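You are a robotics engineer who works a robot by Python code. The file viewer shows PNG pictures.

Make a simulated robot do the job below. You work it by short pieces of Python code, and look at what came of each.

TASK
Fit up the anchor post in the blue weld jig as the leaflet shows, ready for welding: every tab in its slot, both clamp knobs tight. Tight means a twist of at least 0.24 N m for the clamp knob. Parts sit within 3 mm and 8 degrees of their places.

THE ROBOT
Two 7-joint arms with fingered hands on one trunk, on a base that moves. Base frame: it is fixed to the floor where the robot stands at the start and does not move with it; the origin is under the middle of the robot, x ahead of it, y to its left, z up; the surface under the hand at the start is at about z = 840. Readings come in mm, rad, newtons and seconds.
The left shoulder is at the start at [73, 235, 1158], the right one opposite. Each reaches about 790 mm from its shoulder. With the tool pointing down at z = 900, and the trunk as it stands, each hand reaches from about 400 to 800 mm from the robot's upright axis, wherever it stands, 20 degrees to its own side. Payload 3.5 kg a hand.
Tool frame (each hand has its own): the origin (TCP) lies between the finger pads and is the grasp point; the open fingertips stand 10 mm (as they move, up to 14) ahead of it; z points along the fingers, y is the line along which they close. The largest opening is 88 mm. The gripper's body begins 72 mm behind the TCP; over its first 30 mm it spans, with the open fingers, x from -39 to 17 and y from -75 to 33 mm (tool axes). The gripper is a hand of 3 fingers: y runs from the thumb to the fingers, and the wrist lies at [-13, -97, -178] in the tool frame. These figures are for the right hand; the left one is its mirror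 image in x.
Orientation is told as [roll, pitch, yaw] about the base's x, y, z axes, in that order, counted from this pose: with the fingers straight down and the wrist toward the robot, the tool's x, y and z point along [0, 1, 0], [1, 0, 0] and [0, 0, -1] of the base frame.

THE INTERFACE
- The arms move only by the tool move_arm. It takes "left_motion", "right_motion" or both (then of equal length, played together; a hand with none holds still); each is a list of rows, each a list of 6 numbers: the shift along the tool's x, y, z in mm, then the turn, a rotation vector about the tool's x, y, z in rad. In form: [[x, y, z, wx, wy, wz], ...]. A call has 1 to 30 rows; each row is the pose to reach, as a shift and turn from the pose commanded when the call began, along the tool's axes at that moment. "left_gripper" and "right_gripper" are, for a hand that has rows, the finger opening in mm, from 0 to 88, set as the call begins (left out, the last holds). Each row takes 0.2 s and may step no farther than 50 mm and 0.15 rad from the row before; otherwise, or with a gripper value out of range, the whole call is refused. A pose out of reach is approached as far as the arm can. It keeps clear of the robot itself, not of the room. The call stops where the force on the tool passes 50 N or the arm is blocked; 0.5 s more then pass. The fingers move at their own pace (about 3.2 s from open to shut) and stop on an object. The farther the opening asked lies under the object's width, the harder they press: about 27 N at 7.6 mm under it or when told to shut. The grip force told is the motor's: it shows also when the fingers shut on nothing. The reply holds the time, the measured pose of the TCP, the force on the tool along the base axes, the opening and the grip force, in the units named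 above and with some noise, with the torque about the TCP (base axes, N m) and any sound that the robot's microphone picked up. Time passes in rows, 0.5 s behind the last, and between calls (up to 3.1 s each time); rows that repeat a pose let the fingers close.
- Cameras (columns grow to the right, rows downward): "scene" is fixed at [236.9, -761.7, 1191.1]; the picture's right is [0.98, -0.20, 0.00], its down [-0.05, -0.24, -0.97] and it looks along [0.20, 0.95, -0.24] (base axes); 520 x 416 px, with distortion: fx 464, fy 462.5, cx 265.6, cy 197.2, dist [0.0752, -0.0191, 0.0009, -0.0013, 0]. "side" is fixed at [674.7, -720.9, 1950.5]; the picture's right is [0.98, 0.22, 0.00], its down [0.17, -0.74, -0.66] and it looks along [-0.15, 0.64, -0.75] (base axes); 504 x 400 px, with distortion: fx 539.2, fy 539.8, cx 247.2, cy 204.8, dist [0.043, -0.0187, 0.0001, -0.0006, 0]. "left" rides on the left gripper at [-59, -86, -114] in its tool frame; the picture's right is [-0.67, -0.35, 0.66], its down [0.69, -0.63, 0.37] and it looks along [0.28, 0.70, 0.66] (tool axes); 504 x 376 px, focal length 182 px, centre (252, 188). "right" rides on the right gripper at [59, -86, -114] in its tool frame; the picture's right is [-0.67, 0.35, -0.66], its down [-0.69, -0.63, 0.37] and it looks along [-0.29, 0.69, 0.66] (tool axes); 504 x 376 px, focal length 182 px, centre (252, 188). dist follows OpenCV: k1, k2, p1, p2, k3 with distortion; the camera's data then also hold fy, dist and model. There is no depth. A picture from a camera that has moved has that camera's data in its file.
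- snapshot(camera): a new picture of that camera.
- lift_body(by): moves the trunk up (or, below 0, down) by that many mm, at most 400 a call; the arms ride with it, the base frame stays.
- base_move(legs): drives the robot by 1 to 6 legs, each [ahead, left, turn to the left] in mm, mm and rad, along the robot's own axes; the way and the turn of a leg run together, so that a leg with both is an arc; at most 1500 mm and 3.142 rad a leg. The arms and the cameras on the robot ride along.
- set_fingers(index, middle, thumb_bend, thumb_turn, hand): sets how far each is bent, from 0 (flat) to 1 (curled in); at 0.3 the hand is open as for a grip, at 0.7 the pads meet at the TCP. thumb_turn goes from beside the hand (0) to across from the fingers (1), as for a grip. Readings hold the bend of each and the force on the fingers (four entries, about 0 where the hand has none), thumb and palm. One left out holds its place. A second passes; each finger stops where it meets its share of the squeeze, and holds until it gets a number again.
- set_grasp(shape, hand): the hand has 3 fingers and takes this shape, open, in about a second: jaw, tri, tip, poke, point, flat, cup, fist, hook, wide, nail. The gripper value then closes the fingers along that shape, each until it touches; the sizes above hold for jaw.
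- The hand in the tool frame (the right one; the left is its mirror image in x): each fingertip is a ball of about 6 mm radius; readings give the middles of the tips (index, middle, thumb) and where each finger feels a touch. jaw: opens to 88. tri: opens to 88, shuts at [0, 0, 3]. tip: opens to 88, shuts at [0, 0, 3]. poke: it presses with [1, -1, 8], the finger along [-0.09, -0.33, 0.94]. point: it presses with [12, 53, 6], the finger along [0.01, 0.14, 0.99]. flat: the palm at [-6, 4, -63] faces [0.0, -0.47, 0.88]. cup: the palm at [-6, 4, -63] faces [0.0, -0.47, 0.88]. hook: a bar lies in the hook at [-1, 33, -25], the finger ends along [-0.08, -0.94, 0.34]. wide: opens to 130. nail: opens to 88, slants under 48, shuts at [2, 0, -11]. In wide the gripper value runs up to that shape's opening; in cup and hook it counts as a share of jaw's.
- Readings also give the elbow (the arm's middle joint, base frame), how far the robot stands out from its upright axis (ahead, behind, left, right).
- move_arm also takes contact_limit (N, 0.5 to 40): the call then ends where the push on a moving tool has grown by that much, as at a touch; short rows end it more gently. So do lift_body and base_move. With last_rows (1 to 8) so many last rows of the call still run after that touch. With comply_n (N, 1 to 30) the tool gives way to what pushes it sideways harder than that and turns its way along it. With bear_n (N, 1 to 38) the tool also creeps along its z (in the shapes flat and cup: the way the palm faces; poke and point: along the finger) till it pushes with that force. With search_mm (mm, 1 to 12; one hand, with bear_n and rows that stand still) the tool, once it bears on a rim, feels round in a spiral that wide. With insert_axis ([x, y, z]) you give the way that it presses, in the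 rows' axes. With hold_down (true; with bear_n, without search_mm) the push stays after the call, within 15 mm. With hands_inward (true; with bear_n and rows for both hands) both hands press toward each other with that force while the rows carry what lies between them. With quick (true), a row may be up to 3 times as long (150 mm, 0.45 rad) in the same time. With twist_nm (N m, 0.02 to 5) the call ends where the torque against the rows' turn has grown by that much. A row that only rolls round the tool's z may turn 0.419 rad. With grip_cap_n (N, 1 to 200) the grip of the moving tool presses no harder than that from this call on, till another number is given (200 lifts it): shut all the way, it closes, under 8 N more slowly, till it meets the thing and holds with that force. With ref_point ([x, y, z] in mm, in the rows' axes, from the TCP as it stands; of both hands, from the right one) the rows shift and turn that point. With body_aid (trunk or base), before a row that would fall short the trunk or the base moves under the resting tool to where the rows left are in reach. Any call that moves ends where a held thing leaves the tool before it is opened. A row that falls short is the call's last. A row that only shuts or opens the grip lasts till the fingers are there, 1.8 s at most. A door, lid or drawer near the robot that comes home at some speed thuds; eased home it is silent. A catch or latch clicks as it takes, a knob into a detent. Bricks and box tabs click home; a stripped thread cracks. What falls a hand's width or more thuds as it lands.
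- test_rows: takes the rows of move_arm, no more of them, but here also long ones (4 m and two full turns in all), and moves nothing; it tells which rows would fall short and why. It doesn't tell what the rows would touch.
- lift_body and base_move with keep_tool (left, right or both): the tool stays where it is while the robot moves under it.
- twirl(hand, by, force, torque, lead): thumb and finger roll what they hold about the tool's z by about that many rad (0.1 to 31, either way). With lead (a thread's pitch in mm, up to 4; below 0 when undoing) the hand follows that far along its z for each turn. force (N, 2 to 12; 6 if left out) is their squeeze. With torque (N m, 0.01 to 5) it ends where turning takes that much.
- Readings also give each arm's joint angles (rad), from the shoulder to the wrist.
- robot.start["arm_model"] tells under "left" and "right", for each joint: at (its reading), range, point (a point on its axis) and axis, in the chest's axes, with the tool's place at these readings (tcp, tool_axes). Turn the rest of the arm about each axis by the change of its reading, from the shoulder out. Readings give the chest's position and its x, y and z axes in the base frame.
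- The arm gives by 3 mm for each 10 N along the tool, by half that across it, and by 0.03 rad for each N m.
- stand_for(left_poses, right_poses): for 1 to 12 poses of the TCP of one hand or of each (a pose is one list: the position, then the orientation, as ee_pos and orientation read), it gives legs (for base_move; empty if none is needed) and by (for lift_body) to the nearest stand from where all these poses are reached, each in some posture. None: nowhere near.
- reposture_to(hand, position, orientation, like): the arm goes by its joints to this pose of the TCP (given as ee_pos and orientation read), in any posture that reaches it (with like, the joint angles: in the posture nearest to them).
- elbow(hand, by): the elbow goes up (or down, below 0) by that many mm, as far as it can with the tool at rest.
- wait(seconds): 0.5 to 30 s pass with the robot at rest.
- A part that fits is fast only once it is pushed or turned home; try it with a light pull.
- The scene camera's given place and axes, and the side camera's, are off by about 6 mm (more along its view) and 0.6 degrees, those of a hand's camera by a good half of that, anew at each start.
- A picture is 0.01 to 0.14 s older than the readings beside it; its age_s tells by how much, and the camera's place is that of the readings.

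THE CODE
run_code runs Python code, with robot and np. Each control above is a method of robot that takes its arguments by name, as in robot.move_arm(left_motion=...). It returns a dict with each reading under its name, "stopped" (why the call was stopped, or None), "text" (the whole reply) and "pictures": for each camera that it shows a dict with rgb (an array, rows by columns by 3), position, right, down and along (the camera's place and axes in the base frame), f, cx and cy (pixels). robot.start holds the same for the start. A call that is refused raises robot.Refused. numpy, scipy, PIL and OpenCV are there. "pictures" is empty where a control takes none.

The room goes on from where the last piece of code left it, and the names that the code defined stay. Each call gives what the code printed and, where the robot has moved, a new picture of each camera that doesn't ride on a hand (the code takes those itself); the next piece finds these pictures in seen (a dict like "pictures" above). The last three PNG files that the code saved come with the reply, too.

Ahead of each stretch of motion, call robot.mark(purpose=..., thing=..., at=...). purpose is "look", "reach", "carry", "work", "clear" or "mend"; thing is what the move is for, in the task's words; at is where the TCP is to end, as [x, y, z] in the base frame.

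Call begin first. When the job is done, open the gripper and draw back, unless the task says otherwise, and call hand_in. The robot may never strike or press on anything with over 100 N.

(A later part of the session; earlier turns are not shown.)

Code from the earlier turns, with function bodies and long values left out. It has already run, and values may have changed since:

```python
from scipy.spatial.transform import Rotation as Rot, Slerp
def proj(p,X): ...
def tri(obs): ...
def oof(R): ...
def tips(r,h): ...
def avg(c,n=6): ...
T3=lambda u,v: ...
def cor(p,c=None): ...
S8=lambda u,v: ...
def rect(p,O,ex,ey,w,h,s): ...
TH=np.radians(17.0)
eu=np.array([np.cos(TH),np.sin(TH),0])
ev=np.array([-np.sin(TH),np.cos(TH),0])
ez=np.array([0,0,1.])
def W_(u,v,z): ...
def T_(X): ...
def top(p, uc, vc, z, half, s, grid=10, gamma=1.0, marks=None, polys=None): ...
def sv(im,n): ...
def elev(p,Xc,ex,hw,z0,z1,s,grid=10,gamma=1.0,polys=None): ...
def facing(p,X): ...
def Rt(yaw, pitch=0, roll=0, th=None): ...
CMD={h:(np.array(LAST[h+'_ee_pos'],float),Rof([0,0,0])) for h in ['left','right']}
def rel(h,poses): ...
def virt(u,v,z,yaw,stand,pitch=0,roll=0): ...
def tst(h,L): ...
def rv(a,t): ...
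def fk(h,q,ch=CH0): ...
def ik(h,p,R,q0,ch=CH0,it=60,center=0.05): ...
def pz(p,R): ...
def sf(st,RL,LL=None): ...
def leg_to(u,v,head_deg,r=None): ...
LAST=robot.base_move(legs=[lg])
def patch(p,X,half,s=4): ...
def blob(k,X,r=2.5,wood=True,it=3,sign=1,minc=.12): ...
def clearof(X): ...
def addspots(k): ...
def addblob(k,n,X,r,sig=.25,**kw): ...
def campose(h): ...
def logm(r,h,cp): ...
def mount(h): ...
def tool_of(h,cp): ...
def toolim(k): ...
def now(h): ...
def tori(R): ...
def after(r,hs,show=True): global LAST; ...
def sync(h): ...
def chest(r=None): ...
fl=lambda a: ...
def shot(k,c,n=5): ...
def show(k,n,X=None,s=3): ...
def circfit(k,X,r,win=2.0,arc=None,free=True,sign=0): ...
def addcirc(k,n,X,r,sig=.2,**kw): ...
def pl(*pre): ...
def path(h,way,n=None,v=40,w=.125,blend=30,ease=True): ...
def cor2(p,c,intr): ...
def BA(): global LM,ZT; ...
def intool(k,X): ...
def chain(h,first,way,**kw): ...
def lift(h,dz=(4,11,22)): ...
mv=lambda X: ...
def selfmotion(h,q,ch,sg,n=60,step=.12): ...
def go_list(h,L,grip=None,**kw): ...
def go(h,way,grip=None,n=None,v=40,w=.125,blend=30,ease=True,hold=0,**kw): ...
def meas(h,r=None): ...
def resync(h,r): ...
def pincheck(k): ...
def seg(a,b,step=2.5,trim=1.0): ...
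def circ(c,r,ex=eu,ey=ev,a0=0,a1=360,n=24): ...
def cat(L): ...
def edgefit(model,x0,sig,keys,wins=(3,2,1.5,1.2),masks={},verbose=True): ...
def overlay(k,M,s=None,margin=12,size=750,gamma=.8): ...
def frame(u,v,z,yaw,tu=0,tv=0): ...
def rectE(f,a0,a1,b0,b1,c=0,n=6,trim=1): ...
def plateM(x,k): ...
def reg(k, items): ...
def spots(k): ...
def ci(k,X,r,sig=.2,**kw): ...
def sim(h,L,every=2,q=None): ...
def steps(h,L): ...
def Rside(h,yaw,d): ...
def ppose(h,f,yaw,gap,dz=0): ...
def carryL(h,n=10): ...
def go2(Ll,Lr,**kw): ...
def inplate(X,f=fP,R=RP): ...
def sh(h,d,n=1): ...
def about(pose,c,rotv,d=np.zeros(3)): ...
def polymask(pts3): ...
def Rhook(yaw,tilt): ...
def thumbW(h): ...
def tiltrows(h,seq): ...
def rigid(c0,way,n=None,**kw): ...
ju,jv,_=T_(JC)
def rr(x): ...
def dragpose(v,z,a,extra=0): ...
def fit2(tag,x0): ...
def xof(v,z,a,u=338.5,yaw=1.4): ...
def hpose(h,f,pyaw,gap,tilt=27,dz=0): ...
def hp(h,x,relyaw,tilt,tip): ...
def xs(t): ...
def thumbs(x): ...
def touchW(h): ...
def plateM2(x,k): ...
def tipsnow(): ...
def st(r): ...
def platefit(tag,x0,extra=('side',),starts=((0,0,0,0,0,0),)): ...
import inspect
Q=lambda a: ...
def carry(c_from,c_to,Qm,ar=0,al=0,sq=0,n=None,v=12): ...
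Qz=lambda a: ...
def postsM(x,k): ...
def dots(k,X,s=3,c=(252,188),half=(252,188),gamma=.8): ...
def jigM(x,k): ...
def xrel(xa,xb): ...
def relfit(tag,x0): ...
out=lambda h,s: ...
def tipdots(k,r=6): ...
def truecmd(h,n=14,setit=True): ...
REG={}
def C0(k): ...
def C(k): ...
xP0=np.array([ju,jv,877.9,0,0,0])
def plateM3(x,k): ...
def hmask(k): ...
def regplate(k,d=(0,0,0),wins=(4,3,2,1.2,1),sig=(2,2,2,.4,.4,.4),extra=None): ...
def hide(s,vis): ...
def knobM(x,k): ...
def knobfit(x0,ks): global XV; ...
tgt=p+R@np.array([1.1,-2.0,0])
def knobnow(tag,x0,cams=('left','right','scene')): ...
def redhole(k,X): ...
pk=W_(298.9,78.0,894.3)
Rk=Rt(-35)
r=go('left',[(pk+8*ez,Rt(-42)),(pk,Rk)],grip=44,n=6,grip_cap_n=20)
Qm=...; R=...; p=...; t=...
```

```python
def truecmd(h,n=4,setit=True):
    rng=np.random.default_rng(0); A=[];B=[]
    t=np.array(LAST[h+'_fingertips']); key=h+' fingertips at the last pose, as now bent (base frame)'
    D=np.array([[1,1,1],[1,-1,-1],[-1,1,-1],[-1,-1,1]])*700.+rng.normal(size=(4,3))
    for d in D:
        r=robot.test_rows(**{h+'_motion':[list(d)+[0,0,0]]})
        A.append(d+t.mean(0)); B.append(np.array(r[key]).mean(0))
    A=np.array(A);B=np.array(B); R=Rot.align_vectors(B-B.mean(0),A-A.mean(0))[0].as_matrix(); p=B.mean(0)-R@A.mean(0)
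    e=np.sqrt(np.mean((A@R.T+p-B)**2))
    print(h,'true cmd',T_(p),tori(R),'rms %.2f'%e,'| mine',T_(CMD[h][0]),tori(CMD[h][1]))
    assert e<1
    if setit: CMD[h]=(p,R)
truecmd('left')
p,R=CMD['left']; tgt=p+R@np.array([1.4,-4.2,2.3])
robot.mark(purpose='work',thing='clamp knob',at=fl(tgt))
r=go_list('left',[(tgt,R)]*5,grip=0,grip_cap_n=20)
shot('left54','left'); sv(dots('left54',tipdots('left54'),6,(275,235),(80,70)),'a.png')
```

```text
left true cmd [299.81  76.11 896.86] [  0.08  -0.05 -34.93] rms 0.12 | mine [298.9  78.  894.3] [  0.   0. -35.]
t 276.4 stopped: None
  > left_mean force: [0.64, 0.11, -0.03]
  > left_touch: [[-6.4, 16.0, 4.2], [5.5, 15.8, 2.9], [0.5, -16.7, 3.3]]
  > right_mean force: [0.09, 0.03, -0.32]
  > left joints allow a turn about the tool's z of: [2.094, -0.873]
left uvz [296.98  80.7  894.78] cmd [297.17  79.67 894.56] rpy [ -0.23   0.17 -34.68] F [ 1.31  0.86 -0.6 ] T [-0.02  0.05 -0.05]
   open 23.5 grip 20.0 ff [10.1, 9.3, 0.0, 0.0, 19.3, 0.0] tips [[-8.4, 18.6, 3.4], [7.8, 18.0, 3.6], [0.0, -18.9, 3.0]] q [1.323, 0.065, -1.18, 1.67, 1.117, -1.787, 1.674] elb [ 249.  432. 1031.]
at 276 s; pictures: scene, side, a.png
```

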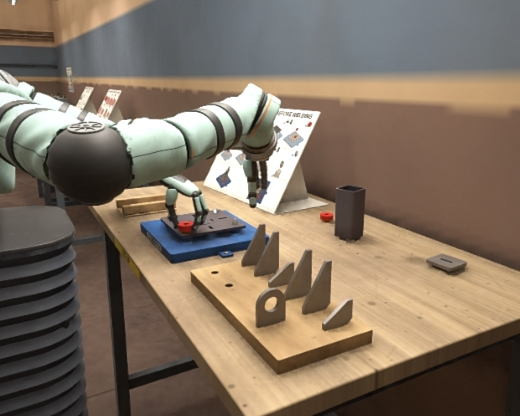

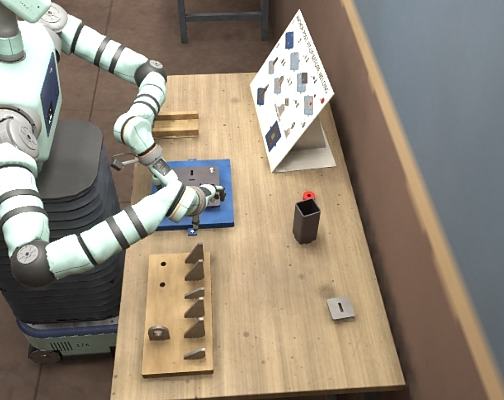

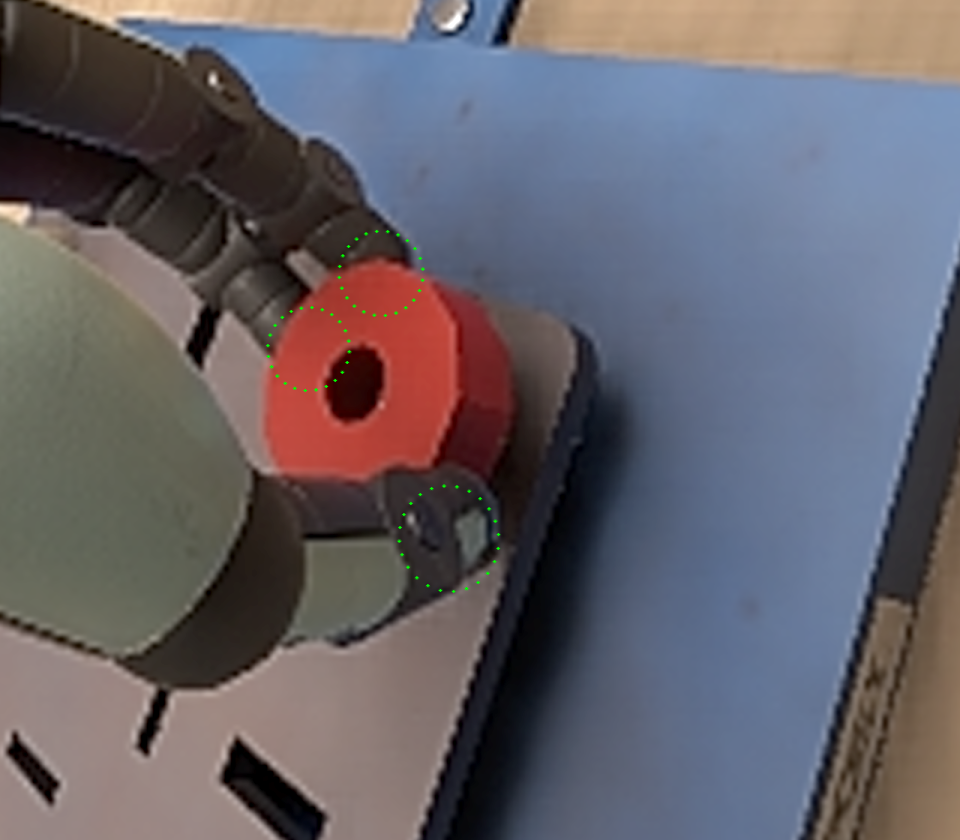

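```python
def twist(h,step,n,nm,c=(0,0.5,0),dz=2/(2*np.pi)):
    p,R=CMD[h]; cc=p+R@np.array(c,float)
    L=[about((p,R),cc,-ez*step*(i+1),-ez*dz*step*(i+1)*.5) for i in range(n)]
    return go_list(h,L,twist_nm=nm)
r=twist('left',.03,14,.33)
shot('left55','left'); shot('right55','right'); sv(dots('left55',tipdots('left55'),6,(275,235),(80,70)),'a.png')
```

```text
t 281.2 stopped: stopped in row 14 (left hand): the torque grew by the amount asked; the commanded pose is now the measured one
  > left_touch: [[-7.2, 15.0, 2.5], [6.9, 16.1, 3.0], [-0.3, -16.0, 2.1]]
  > left joints allow a turn about the tool's z of: [1.745, -1.222]
  > stopped in row 14 (left hand): the torque grew by the amount asked; the commanded pose is now the measured one
left uvz [296.99  77.6  894.79] cmd [296.86  79.36 894.87] rpy [  0.24   0.08 -55.22] F [ 0.97 -3.33 -0.1 ] T [-0.01 -0.02  0.32]
   open 22.9 grip 20.3 ff [9.9, 12.6, 0.0, 0.0, 21.3, 0.0] tips [[-7.8, 18.6, 2.8], [7.3, 19.2, 3.1], [-1.1, -18.7, 2.4]] q [1.319, 0.141, -1.162, 1.677, 1.159, -1.508, 1.189] elb [ 257.  451. 1035.]
at 281 s; pictures: scene, side, a.png
```

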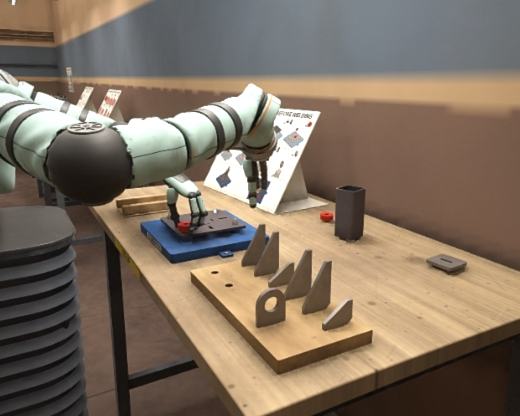

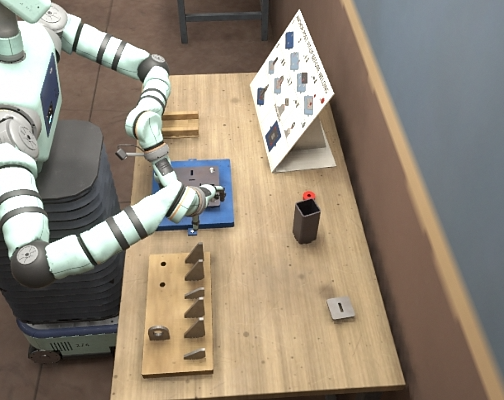

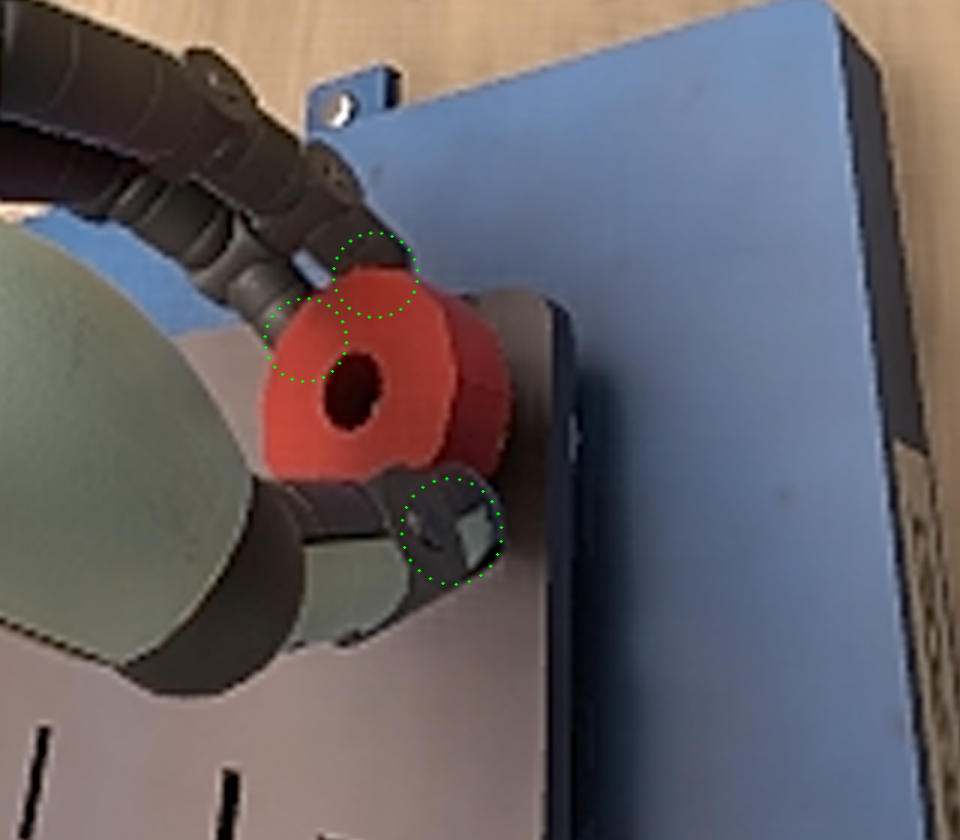

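```python
def wrench(h,n=6):
    S=[robot.snapshot(camera='side') for i in range(n)]
    if h+'_torque' not in S[0]: print(S[0]['text']); return
    print([s['t'] for s in S],'F',T_(np.mean([s[h+'_force'] for s in S],0)),'T',T_(np.mean([s[h+'_torque'] for s in S],0)),[s[h+'_torque'][2] for s in S])
wrench('left')
```

```text
taken
at 281 s; pictures: none, as the robot has not moved
```

```python
def pose6(p,R): return fl(p)+[float(a) for a in oof(R)]
PS_=[pose6(W_(674,95,856),Rt(25)),pose6(W_(674,95,930),Rt(25)),pose6(W_(412,190,895),Rt(40)),pose6(W_(644,-29.5,930),Rt(18)),pose6(W_(696,-251,855),Rt(6))]
r_=robot.stand_for(right_poses=PS_); print(r_['text'])
ch0=chest()
for du,dv,dz in ((65,-151,0),(65,-151,-60),(65,-151,-100)):
    ch=(ch0[0]+du*eu+dv*ev+dz*ez,ch0[1]); print(du,dv,dz)
    for (p,R) in [(W_(674,95,856),Rt(25)),(W_(412,190,895),Rt(40)),(W_(644,-29.5,930),Rt(18)),(W_(696,-251,855),Rt(6)),(W_(356,134,1000),Rt(0)),(W_(356,134,1000),Rt(90)),(W_(356,134,1070),Rt(0))]:
        q,e,mg,el=ik('right',p,R,LAST['right_joint angles'],ch,it=40,center=0); print('  ',T_(p),q,'%.3f'%e,T_(el).round())
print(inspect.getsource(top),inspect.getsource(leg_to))
sv(np.hstack([top(C(k),ju,jv,877.9,80,4) for k in ('right45','left48')]),'a.png')
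```

```text
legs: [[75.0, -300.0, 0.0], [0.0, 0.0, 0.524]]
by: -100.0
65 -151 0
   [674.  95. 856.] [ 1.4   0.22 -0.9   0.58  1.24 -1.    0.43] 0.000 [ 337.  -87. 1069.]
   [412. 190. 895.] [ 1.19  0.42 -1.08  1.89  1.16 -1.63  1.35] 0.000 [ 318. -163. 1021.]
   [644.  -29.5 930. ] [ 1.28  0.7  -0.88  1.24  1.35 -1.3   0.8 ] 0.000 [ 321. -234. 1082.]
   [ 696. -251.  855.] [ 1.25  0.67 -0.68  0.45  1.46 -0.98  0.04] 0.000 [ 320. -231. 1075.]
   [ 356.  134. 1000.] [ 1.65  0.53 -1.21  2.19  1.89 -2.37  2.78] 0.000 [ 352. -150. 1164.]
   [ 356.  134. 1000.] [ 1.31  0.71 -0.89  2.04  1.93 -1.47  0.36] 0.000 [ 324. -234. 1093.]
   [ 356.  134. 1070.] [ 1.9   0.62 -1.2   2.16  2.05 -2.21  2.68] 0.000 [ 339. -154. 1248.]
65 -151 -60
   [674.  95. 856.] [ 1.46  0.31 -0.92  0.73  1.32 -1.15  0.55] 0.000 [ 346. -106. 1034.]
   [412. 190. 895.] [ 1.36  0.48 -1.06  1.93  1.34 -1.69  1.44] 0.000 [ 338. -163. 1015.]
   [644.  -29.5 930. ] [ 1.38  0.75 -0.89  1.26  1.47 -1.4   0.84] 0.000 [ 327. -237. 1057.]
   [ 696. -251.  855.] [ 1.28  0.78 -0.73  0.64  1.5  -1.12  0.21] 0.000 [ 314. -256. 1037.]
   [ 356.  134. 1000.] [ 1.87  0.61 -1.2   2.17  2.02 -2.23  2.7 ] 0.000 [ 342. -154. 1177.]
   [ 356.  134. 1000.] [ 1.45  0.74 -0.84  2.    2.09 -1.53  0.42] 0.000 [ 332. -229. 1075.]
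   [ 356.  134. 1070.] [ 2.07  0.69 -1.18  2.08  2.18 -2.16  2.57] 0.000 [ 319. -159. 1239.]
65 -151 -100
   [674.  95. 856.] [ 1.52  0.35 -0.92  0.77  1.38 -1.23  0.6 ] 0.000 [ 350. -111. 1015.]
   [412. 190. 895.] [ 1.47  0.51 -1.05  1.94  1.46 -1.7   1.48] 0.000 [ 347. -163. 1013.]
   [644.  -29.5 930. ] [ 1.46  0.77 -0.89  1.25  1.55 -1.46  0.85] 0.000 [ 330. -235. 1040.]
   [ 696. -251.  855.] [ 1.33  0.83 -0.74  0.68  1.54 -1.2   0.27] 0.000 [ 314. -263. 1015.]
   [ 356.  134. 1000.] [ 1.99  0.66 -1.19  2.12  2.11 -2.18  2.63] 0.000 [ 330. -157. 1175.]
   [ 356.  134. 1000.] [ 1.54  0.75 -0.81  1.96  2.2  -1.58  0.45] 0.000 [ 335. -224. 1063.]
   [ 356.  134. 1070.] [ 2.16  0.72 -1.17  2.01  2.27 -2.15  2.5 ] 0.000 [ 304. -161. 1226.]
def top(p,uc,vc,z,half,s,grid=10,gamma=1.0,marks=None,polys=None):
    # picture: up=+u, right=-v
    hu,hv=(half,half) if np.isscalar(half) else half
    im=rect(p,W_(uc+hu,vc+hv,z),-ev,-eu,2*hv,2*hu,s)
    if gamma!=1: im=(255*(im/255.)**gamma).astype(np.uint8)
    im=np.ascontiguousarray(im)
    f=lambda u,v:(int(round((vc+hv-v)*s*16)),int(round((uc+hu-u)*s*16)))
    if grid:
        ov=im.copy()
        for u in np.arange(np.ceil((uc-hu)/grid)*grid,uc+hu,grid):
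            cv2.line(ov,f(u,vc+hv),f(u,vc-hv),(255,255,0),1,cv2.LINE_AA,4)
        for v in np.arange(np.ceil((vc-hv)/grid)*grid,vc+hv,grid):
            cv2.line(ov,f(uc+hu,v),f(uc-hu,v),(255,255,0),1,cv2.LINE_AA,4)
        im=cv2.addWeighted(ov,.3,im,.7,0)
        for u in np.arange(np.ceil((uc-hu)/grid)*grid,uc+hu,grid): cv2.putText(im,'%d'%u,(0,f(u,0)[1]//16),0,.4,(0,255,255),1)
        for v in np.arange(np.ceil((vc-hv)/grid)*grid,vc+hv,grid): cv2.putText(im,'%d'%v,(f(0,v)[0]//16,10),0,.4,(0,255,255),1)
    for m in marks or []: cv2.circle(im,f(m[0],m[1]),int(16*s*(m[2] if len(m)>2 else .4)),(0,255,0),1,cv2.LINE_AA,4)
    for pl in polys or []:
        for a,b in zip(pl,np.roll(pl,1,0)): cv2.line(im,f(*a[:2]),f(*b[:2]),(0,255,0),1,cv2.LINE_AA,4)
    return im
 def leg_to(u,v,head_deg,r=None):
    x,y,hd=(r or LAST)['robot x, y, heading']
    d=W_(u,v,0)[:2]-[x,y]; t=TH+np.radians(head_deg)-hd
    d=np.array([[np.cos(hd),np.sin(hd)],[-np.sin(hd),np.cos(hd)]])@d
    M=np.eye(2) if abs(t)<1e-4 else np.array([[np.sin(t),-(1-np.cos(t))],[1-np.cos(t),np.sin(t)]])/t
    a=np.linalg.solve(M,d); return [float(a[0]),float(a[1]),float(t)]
at 281 s; pictures: scene, side, a.png
```

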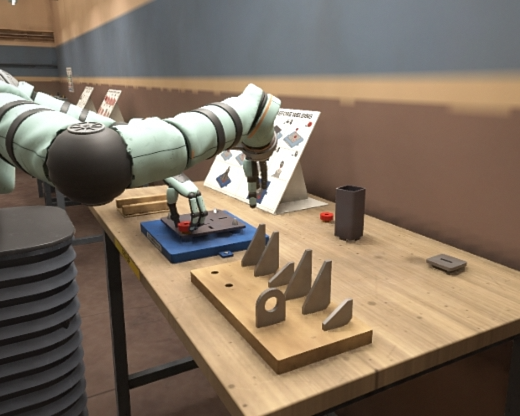

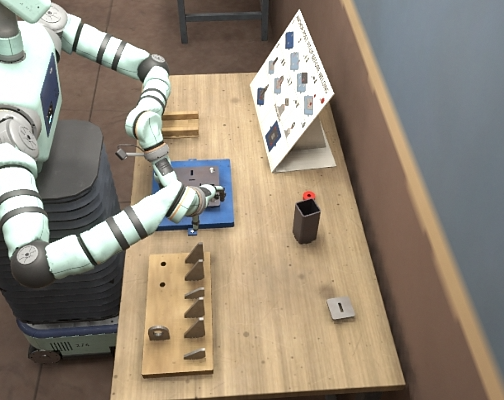

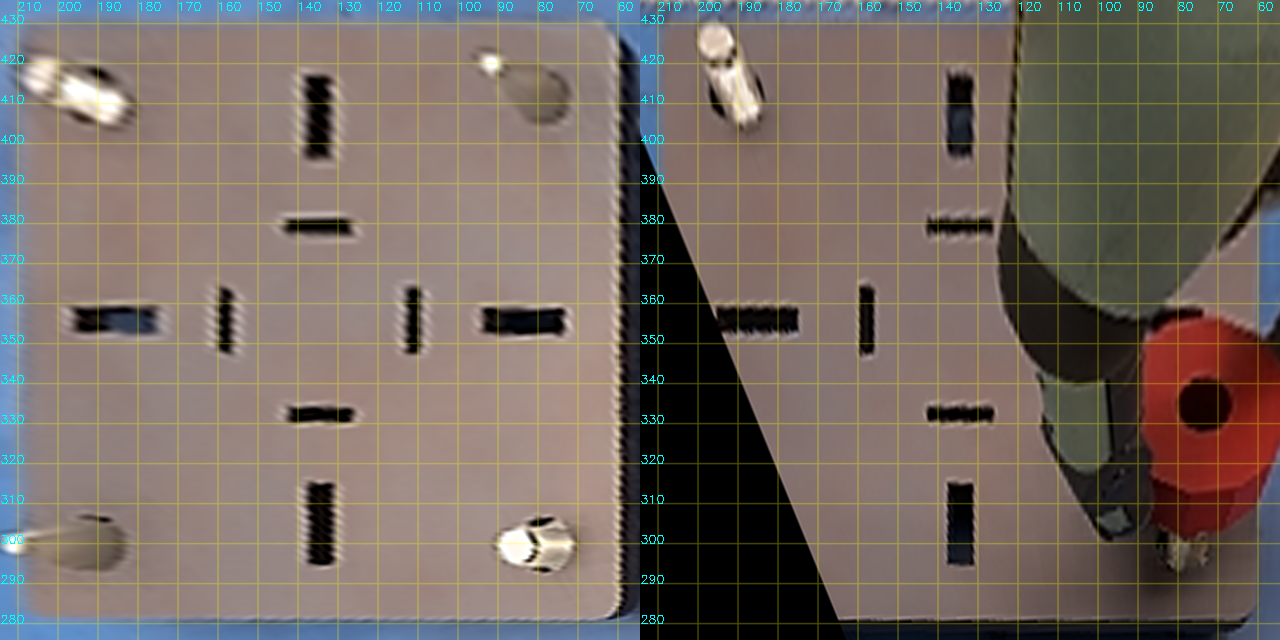

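```python
truecmd('left')
first=[CMD['left']]*3+lift('left',(4,14,30))
L=chain('left',first,[(W_(305,130,950),Rt(-60,-4)),(W_(365,456,935),Rt(-90,-30))])
sim('left',L,6)
robot.mark(purpose='clear',thing='clamp knob',at=fl(L[-1][0]))
r=go_list('left',L,grip=50)
```

```text
left true cmd [296.98  79.68 894.93] [  0.27  -0.06 -55.67] rms 0.14 | mine [296.86  79.36 894.87] [  0.24   0.07 -55.71]
0 [ 1.31  0.15 -1.16  1.67  1.16 -1.49  1.17] 0.000 [ 255.  451. 1034.]
6 [ 1.36  0.2  -1.11  1.75  1.24 -1.54  1.18] 0.000 [ 264.  463. 1051.]
12 [ 0.91  0.92 -0.78  2.07  1.69 -0.98  0.04] 0.000 [ 179.  697. 1033.]
17 [ 0.65  1.07 -0.48  1.68  2.64 -1.35 -0.9 ] 0.000 [ 115.  744. 1029.]
t 286.9 stopped: None
  > left joints allow a turn about the tool's z of: [0.698, -0.873]
left uvz [366.14 458.22 935.27] cmd [365. 456. 935.] rpy [  0.19 -29.74 -90.01] F [ 0.07 -0.12 -0.2 ] T [-0.02 -0.02  0.02]
   open 50.4 grip 0.1 ff [0.1, 0.0, 0.0, 0.0, 0.0, 0.0] tips [[-7.8, 31.8, 4.3], [8.5, 31.1, 4.1], [-0.8, -31.6, 3.1]] q [0.62, 1.035, -0.41, 1.693, 2.587, -1.395, -0.833] elb [ 115.  741. 1014.]
at 287 s; pictures: scene, side
```

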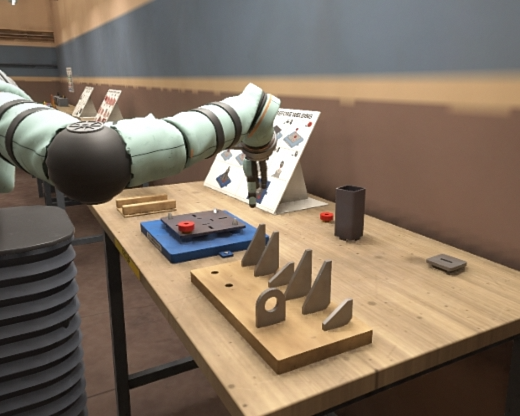

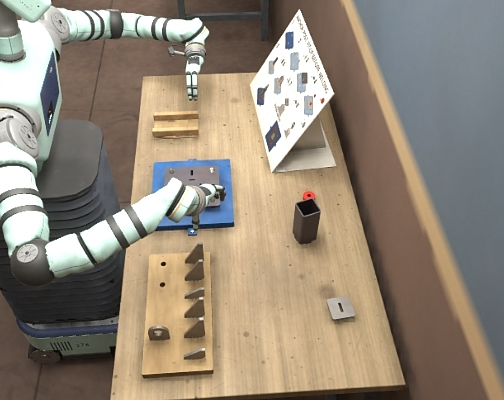

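```python
lg=leg_to(-30,114,0); print(lg)
robot.mark(purpose='reach',thing='clamp knob',at=fl(W_(674,95.4,925)))
r=after(robot.base_move(legs=[lg]),['left','right']); print(T_(np.r_[r['robot x, y, heading'][:2],0]),np.degrees(r['robot x, y, heading'][2]-TH))
truecmd('left'); truecmd('right')
L=path('right',[(W_(520,-90,1005),Rt(45,-5)),(W_(655,88,1005),Rt(27)),(W_(674,95.4,920),Rt(25))])
sim('right',L,4); print(robot.test_rows(right_motion=rel('right',L+[(W_(674,95.4,855),Rt(25))]))['text'])
shot('left56','left'); shot('right56','right'); regplate('left56'); sv(dots('left56',plateM3(xP0,'')[0],2),'a.png');  sv(dots('right56',np.array(list(LM.values())),2),'b.png')
```

```text
[59.83447070106464, -151.01201168834785, -0.0032940271609639415]
t 288.8 stopped: None
left uvz [426.91 306.16 935.15] cmd [365. 456. 935.] rpy [  0.13 -29.76 -89.92] F [ 0.36 -0.53 -0.2 ] T [0.03 0.03 0.  ]
   open 50.4 grip 0.0 ff [0.0, 0.0, 0.0, 0.1, 0.0, 0.1] tips [[-7.8, 31.8, 4.3], [8.5, 31.1, 4.1], [-0.8, -31.6, 3.1]] q [0.621, 1.033, -0.412, 1.693, 2.587, -1.395, -0.833] elb [ 175.  592. 1018.]
right uvz [ 459.69 -195.36  975.04] cmd [398.68 -43.47 975.1 ] rpy [ 0.16 -8.05 54.71] F [-0.03 -0.1  -0.2 ] T [-0.02 -0.02  0.  ]
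   open 87.1 grip 0.0 ff [0.0, 0.0, 0.0, 0.1, 0.0, 0.0] tips [[5.1, 47.8, 2.8], [-10.0, 50.1, 4.0], [0.1, -50.1, 0.8]] q [0.557, 1.367, -0.272, 1.829, 2.159, -1.22, -0.216] elb [ 136. -406. 1096.]
[-33.49 120.98   0.  ] 0.2460296334377769
left true cmd [426.2  307.78 935.68] [  0.21 -29.76 -89.99] rms 0.11 | mine [365. 456. 935.] [  0. -30. -90.]
right true cmd [ 459.8  -193.14  975.46] [ 0.02 -8.03 54.73] rms 0.14 | mine [398.68 -43.47 975.1 ] [-0.22 -8.03 54.94]
0 [ 0.62  1.34 -0.33  1.83  2.11 -1.22 -0.15] 0.000 [ 146. -400. 1096.]
4 [ 1.13  1.05 -0.68  1.72  1.73 -1.34  0.46] 0.000 [ 258. -327. 1101.]
8 [ 1.47  0.56 -0.88  1.13  1.5  -1.39  0.69] 0.000 [ 340. -176. 1122.]
12 [ 1.49  0.3  -0.93  0.67  1.35 -1.13  0.51] 0.000 [ 341.  -98. 1101.]
every row is in reach
right fingertips at the last pose, as now bent (base frame): [[649.0, 324.0, 852.0], [660.0, 314.0, 851.0], [579.0, 255.0, 854.0]]
fit [355.26 133.33 878.98  -0.34   0.09   0.19] sd [0.09 0.37 0.14 0.11 0.08 0.09] n [261] med px 0.2
at 289 s; pictures: scene, side, a.png, b.png
```

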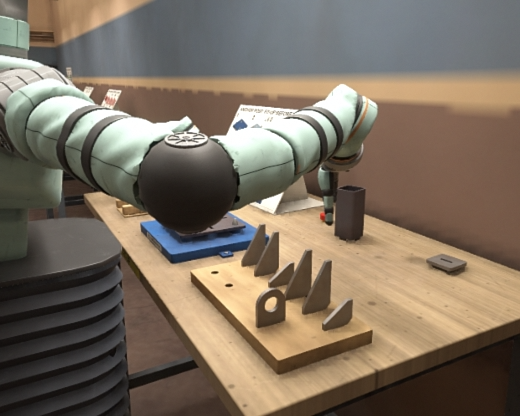

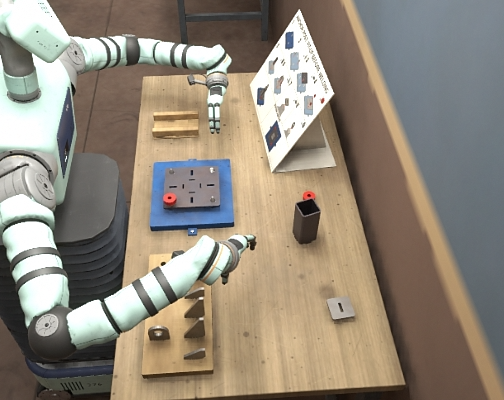

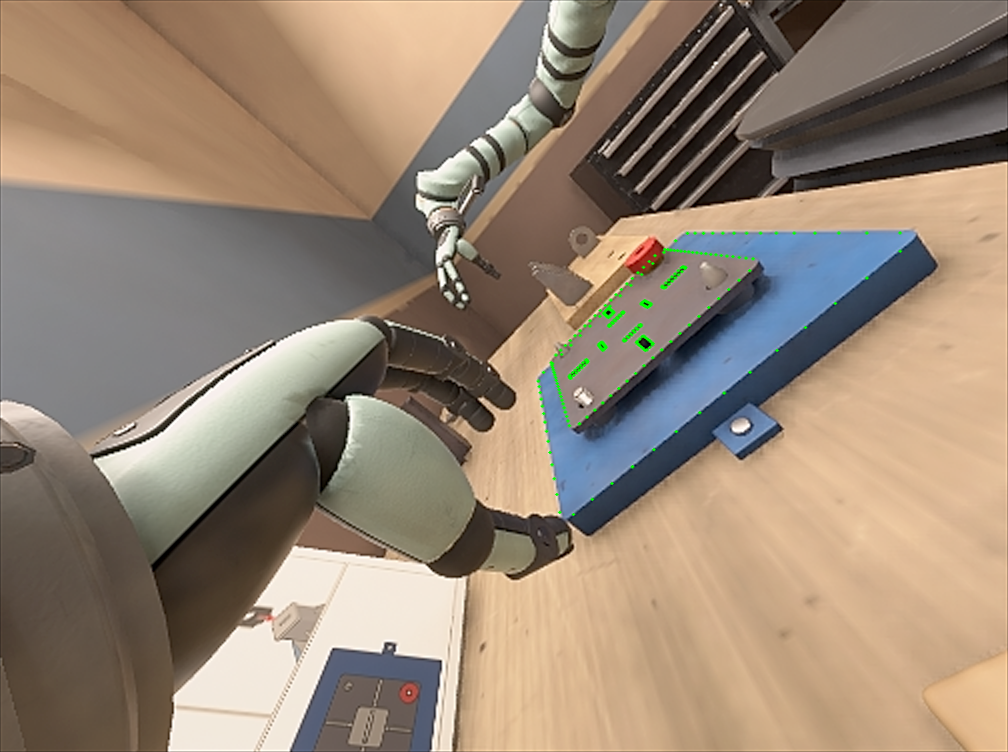

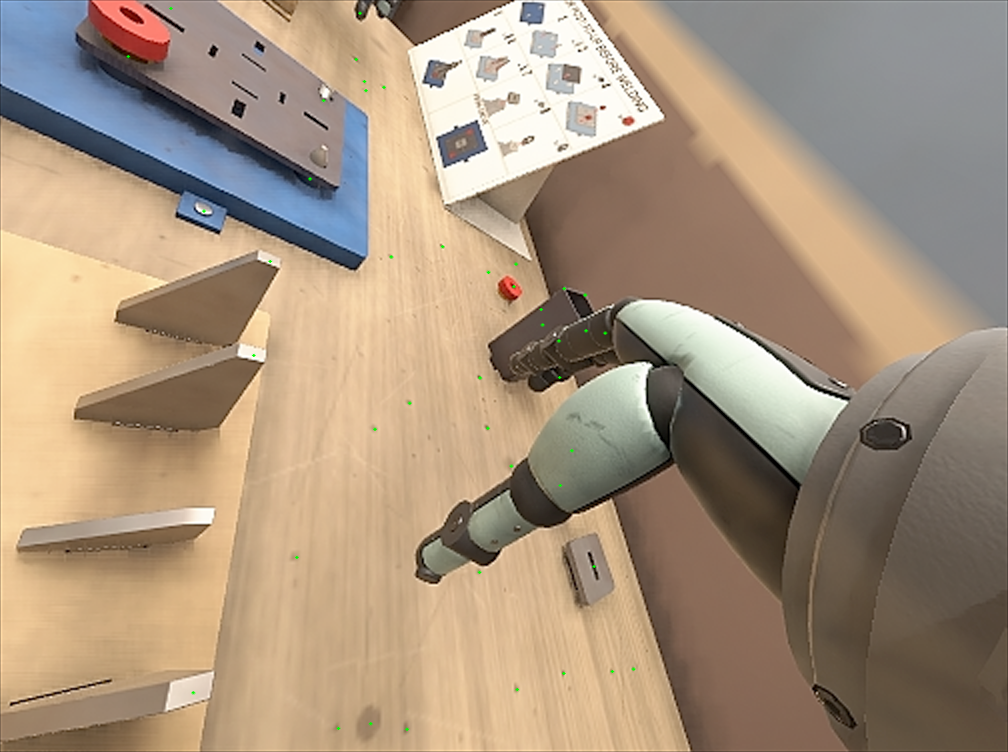

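```python
robot.mark(purpose='reach',thing='clamp knob',at=fl(L[-1][0]))
r=go_list('right',L)
r=after(robot.set_grasp(shape='tip',hand='right'),['right']); print(T_(r['right_ee_pos']))
shot('right57','right'); sv(dots('right57',circ(LM['knobR'],17)[0]),'a.png')
print(T_(LM['knobR']))
for z in (858.5,):
    X=np.r_[LM['knobR'][:2],z]
    for rad in (5,16.5):
        c=circfit('right57',X,rad,win=2.5); print(T_(c[0]),c[1:],intool('right57',c[0]))
```

```text
t 291.9 stopped: None
  > right joints allow a turn about the tool's z of: [0.873, -0.349]
right uvz [673.33  97.01 922.18] cmd [674.   95.4 920. ] rpy [ 0.08  0.14 24.97] F [ 0.36 -0.53  0.  ] T [-0.   -0.01  0.  ]
   open 87.1 grip 0.0 ff [0.1, 0.0, 0.0, 0.0, 0.0, 0.0] tips [[5.1, 47.8, 2.8], [-10.0, 50.1, 4.0], [0.1, -50.1, 0.8]] q [1.475, 0.319, -0.915, 0.723, 1.34, -1.159, 0.546] elb [ 342.  -99. 1098.]
t 292.8 stopped: None
right uvz [674.37  97.65 922.48] cmd [674.   95.4 920. ] rpy [ 0.07  0.01 25.01] F [-0.66 -0.11 -0.2 ] T [ 0.03 -0.02  0.  ]
   open 84.1 grip 0.1 ff [0.0, 0.0, 0.0, 0.1, 0.0, 0.1] tips [[1.4, 46.5, 3.4], [-7.5, -3.3, -38.3], [0.1, -50.1, 0.8]] q [1.475, 0.318, -0.915, 0.723, 1.339, -1.157, 0.546] elb [ 342.  -99. 1098.]
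[674.79  97.16 922.2 ]
[674.6   95.74 859.41]
[675.22  96.98 858.5 ] (np.float64(5.072126499868381), np.float64(0.11891567408918968)) [-1.05  0.5  63.98]
[675.11  96.96 858.5 ] (np.float64(16.634818727575908), np.float64(0.15741893786721128)) [-1.02  0.4  63.98]
at 293 s; pictures: scene, side, a.png
```

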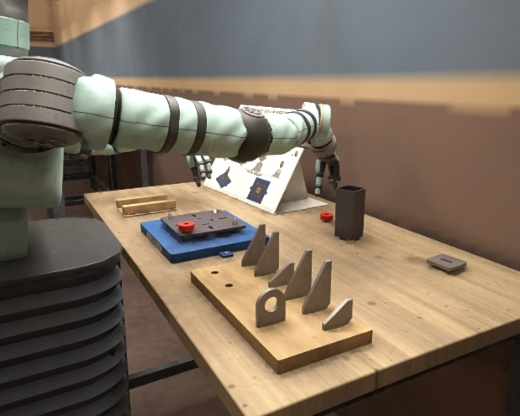

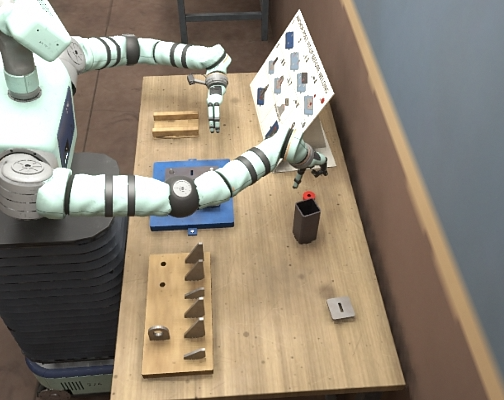

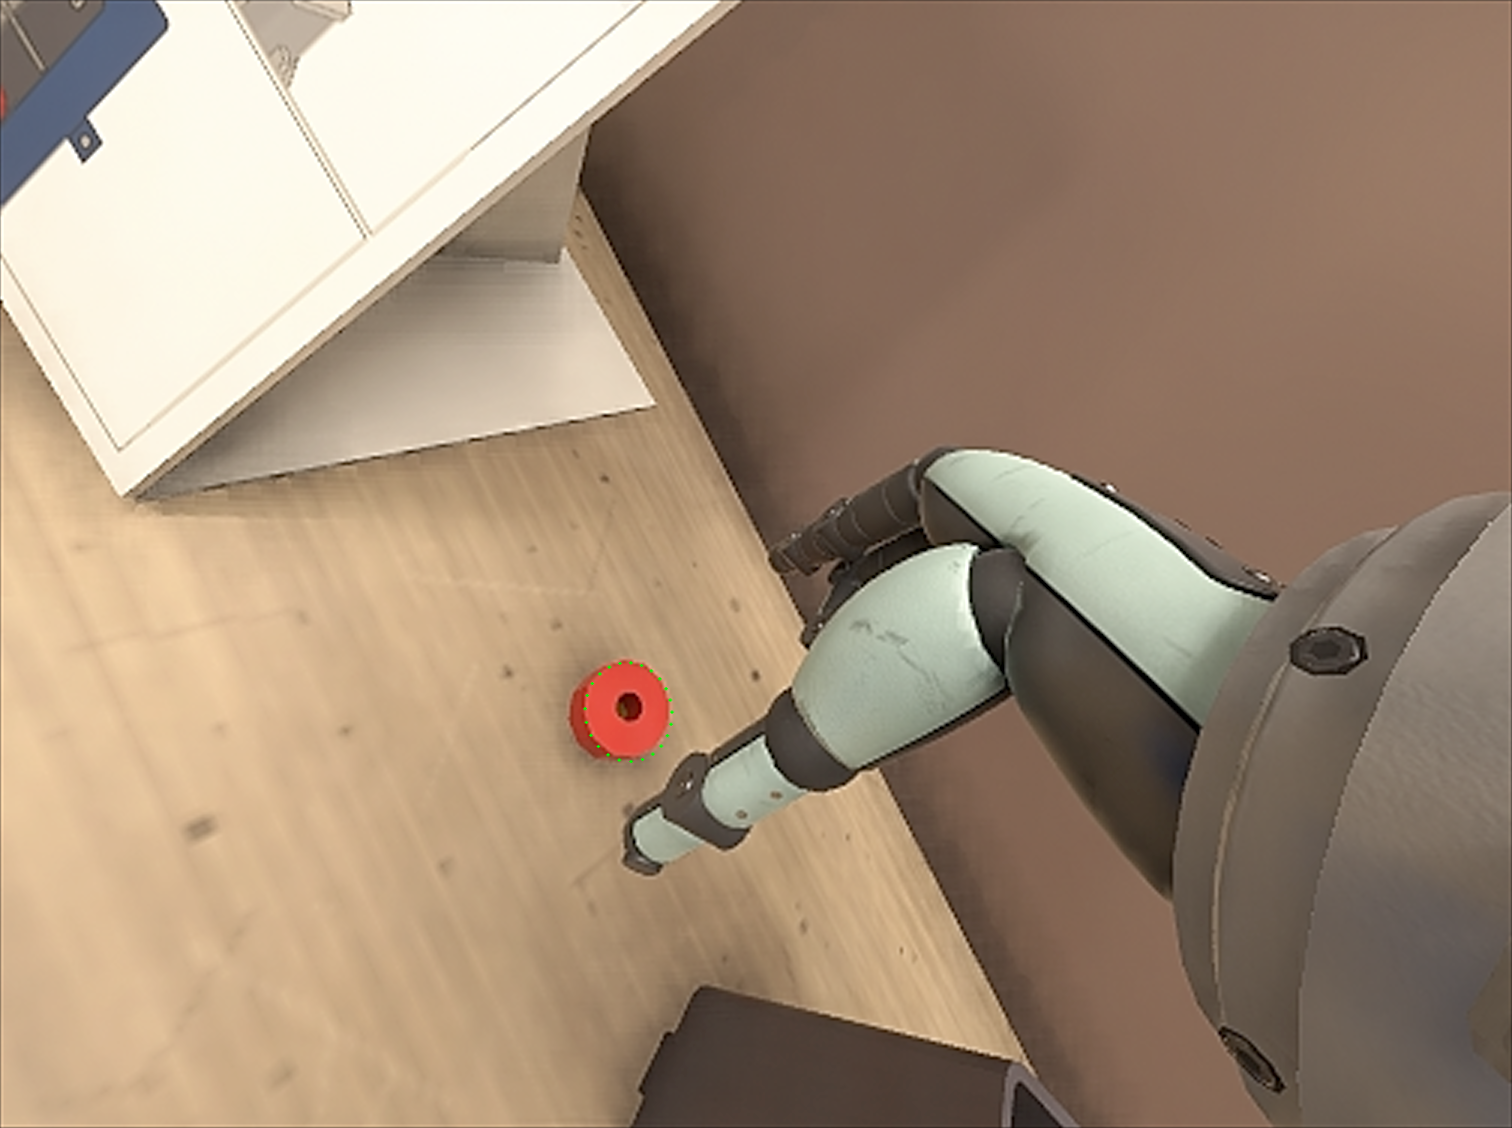

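```python
p,R=CMD['right']; tgt=p+R@np.array([-1,1.4,66])
robot.mark(purpose='reach',thing='clamp knob',at=fl(tgt))
r=go('right',[(tgt,R)],grip=48,n=6,grip_cap_n=8); print(T_(r['right_ee_pos']))
shot('right58','right'); sv(dots('right58',tipdots('right58'),7,(230,230),(80,70)),'a.png')
for rad in (5,16.5):
    c=circfit('right58',c[0],rad,win=2.5); print(T_(c[0]),c[1:],intool('right58',c[0]))
```

```text
t 295.2 stopped: None
  > right joints allow a turn about the tool's z of: [0.698, -0.175]
right uvz [674.88  94.05 853.51] cmd [675.69  95.09 854.  ] rpy [ 0.    0.16 25.01] F [-0.26  0.18  0.3 ] T [-0.02 -0.04  0.01]
   open 48.1 grip 0.0 ff [0.0, 0.0, 0.0, 0.0, 0.0, 0.1] tips [[0.1, 29.8, 3.1], [-6.9, -3.4, -39.2], [0.0, -30.4, 4.0]] q [1.407, 0.23, -0.923, 0.56, 1.278, -0.981, 0.407] elb [ 332.  -87. 1073.]
[674.85  94.63 853.6 ]
[675.01  96.07 858.5 ] (np.float64(5.094256791228724), np.float64(0.07133087356285106)) [ 1.78  0.95 -4.99]
[674.93  96.13 858.5 ] (np.float64(16.643563468384183), np.float64(0.20899006230165007)) [ 1.87  0.91 -4.99]
at 295 s; pictures: scene, side, a.png
```

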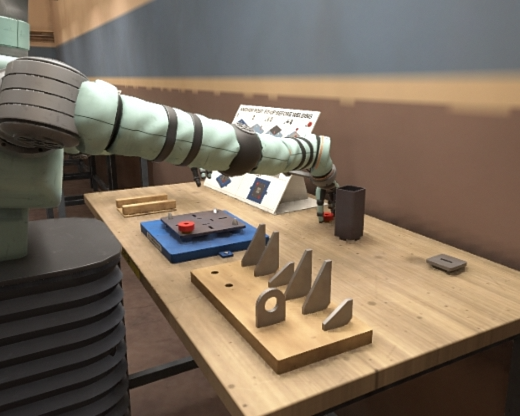

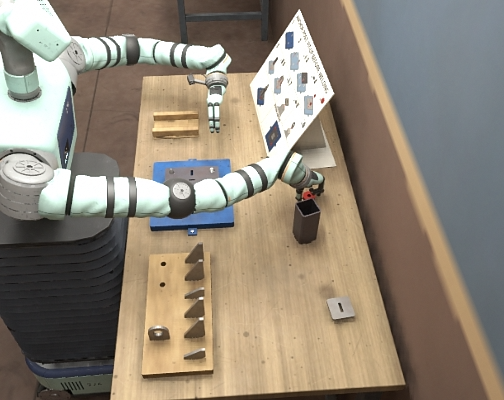

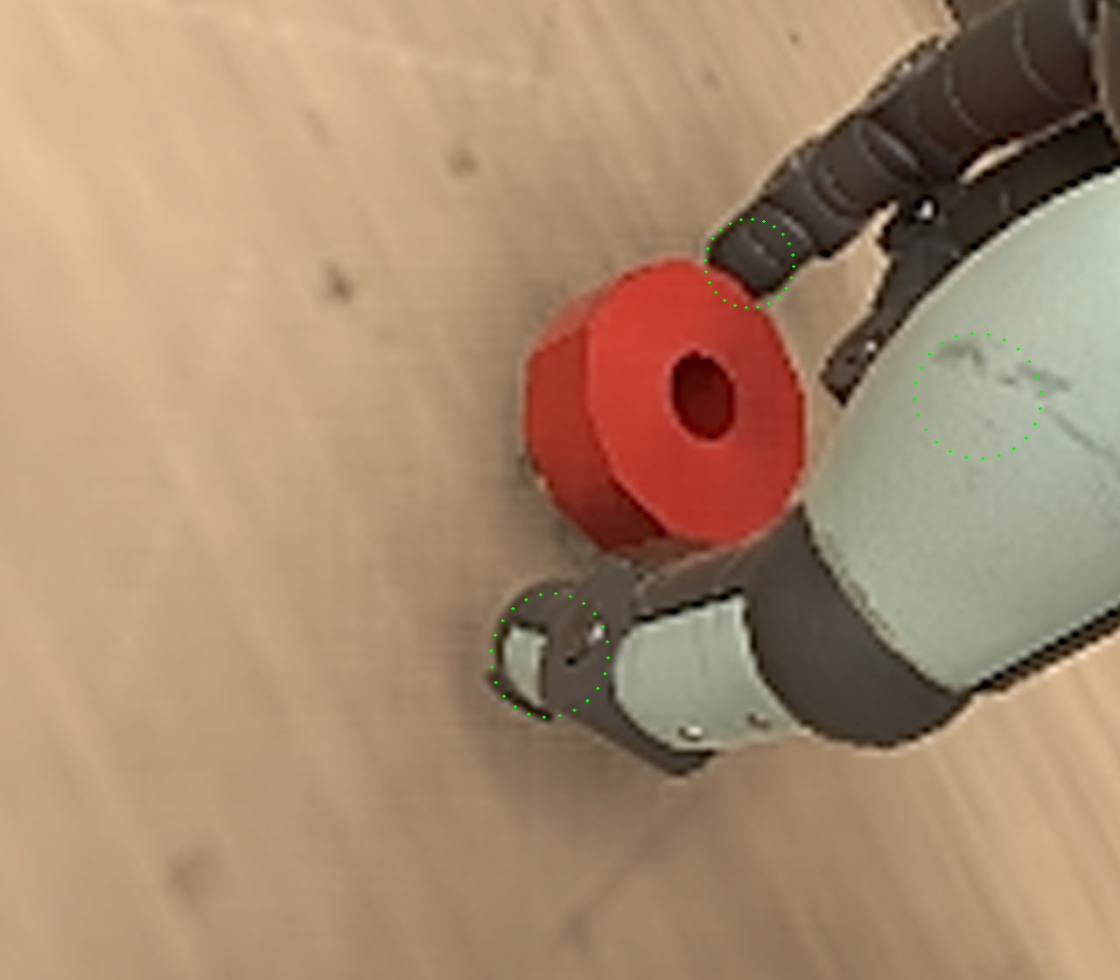

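```python
p,R=CMD['right']; tgt=p+R@np.array([1.3,1.5,-1.8])
r=go_list('right',[(tgt,R)]*4,grip=0,grip_cap_n=8)
assert r['right_finger forces'][0]>1 and r['right_finger forces'][4]>1
sFL=W_(411.4,189.8,887); Rk=Rt(50)
first=lift('right',(2,8,20))
L=chain('right',first,[(W_(650,110,930),Rt(27)),(W_(430,184,932),Rk),(sFL+25*ez+Rk@np.array([0,1.5,0]),Rk)])
sim('right',L,5)
robot.mark(purpose='carry',thing='clamp knob',at=fl(L[-1][0]))
r=go_list('right',L); print(T_(r['right_ee_pos']))
xk=knobnow('59',[411.5,189,914],cams=('left','right','scene'))
for k in ('left48','left49','left56'):
    X=tri([(C(k),proj(C(k),W_(411.8,190.4,886.3)))]+[(C('right45'),proj(C('right45'),W_(411.8,190.4,886.3)))])[0]
    c=circfit(k,X,4,win=1.2); print(k,T_(c[0]),c[1:])
sv(np.hstack([overlay(k,cat([circ(W_(411.8,190.4,886.3),4),circ(W_(411.8,190.4,877.9),6.65)]),size=500,margin=6) for k in ('left48','left56','right44')]),'b.png')
```

```text
t 296.4 stopped: None
  > left_mean force: [-0.25, 0.14, -0.28]
  > right_mean force: [0.07, -0.18, 0.06]
  > right_touch: [[1.4, 14.9, 2.4], -, [0.2, -18.2, 3.2]]
  > right joints allow a turn about the tool's z of: [0.698, 0.0]
right uvz [676.69  94.39 856.59] cmd [676.5  96.9 855.8] rpy [-0.08  0.09 24.99] F [ 0.29 -0.4   0.3 ] T [-0.03 -0.02  0.02]
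   open 29.1 grip 7.2 ff [2.6, 0.1, 0.0, 0.1, 2.6, 0.1] tips [[-0.4, 18.6, 2.7], [-6.5, -2.9, -39.4], [0.9, -23.9, 2.8]] q [1.421, 0.216, -0.916, 0.531, 1.285, -0.979, 0.389] elb [ 333.  -80. 1078.]
0 [ 1.44  0.19 -0.91  0.46  1.3  -0.96  0.34] 0.000 [ 334.  -68. 1079.]
5 [ 1.41  0.38 -0.92  0.98  1.31 -1.25  0.69] 0.000 [ 339. -127. 1087.]
10 [ 1.28  0.51 -0.99  1.72  1.33 -1.46  1.  ] 0.000 [ 325. -177. 1059.]
13 [ 1.23  0.48 -1.06  1.88  1.26 -1.5   1.11] 0.000 [ 319. -172. 1041.]
t 300.4 stopped: None
  > right_touch: [[0.2, 15.3, 2.8], -, [-0.6, -18.1, 2.2]]
  > right joints allow a turn about the tool's z of: [1.222, -2.443]
right uvz [412.69 192.17 910.28] cmd [412.36 190.95 912.  ] rpy [ 0.21 -0.03 50.12] F [-0.04  0.22  0.2 ] T [-0.01  0.   -0.02]
   open 29.0 grip 7.9 ff [7.5, 0.0, 0.0, 0.0, 7.6, 0.0] tips [[-0.3, 18.1, 3.1], [-7.1, -0.8, -49.2], [-0.2, -22.2, 1.9]] q [1.251, 0.494, -1.075, 1.885, 1.26, -1.48, 1.121] elb [ 323. -173. 1046.]
[413.19 191.67 911.4 ]
fit [353.93 133.98 879.03  -0.34   0.35   0.11] sd [0.07 0.33 0.13 0.09 0.08 0.08] n [242] med px 0.18
fit [356.22 136.79 876.7   -0.34  -0.25   0.24] sd [0.04 0.03 0.12 0.03 0.1  0.08] n [167] med px 0.11
fit [355.62 134.01 877.7   -0.06  -0.05   0.05] sd [0.56 1.54 0.52 0.16 0.08 0.09] n [224] med px 0.12
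[417.03 193.74 907.59] [array([-0.1,  0. ]), array([-0.2,  0. ])]
fit [414.55 191.82 910.54   3.7    1.09  -2.63  13.15   5.14] sd [0.15 0.1  0.15 2.09 0.66 0.54 0.22 0.08] n [39, 61, 20] med px 0.24
fit [414.36 191.73 910.75   3.78   1.13  -2.48  13.31   5.14] sd [0.14 0.1  0.16 2.03 0.65 0.53 0.2  0.08] n [40, 63, 22] med px 0.23
fit [414.79 191.89 910.39  21.45  -1.33  -2.93  13.5    5.16] sd [0.14 0.09 0.15 1.96 0.69 0.55 0.2  0.07] n [44, 58, 26] med px 0.23
left48 [412.36 189.87 886.3 ] (np.float64(4.0591296982619225), np.float64(0.09979181854981212))
left49 [412.4  189.91 886.3 ] (np.float64(4.006112243833012), np.float64(0.10197844164559511))
left56 [410.82 190.07 886.3 ] (np.float64(4.743286116396891), np.float64(0.44095537158201603))
at 300 s; pictures: scene, side, a.png, b.png
```

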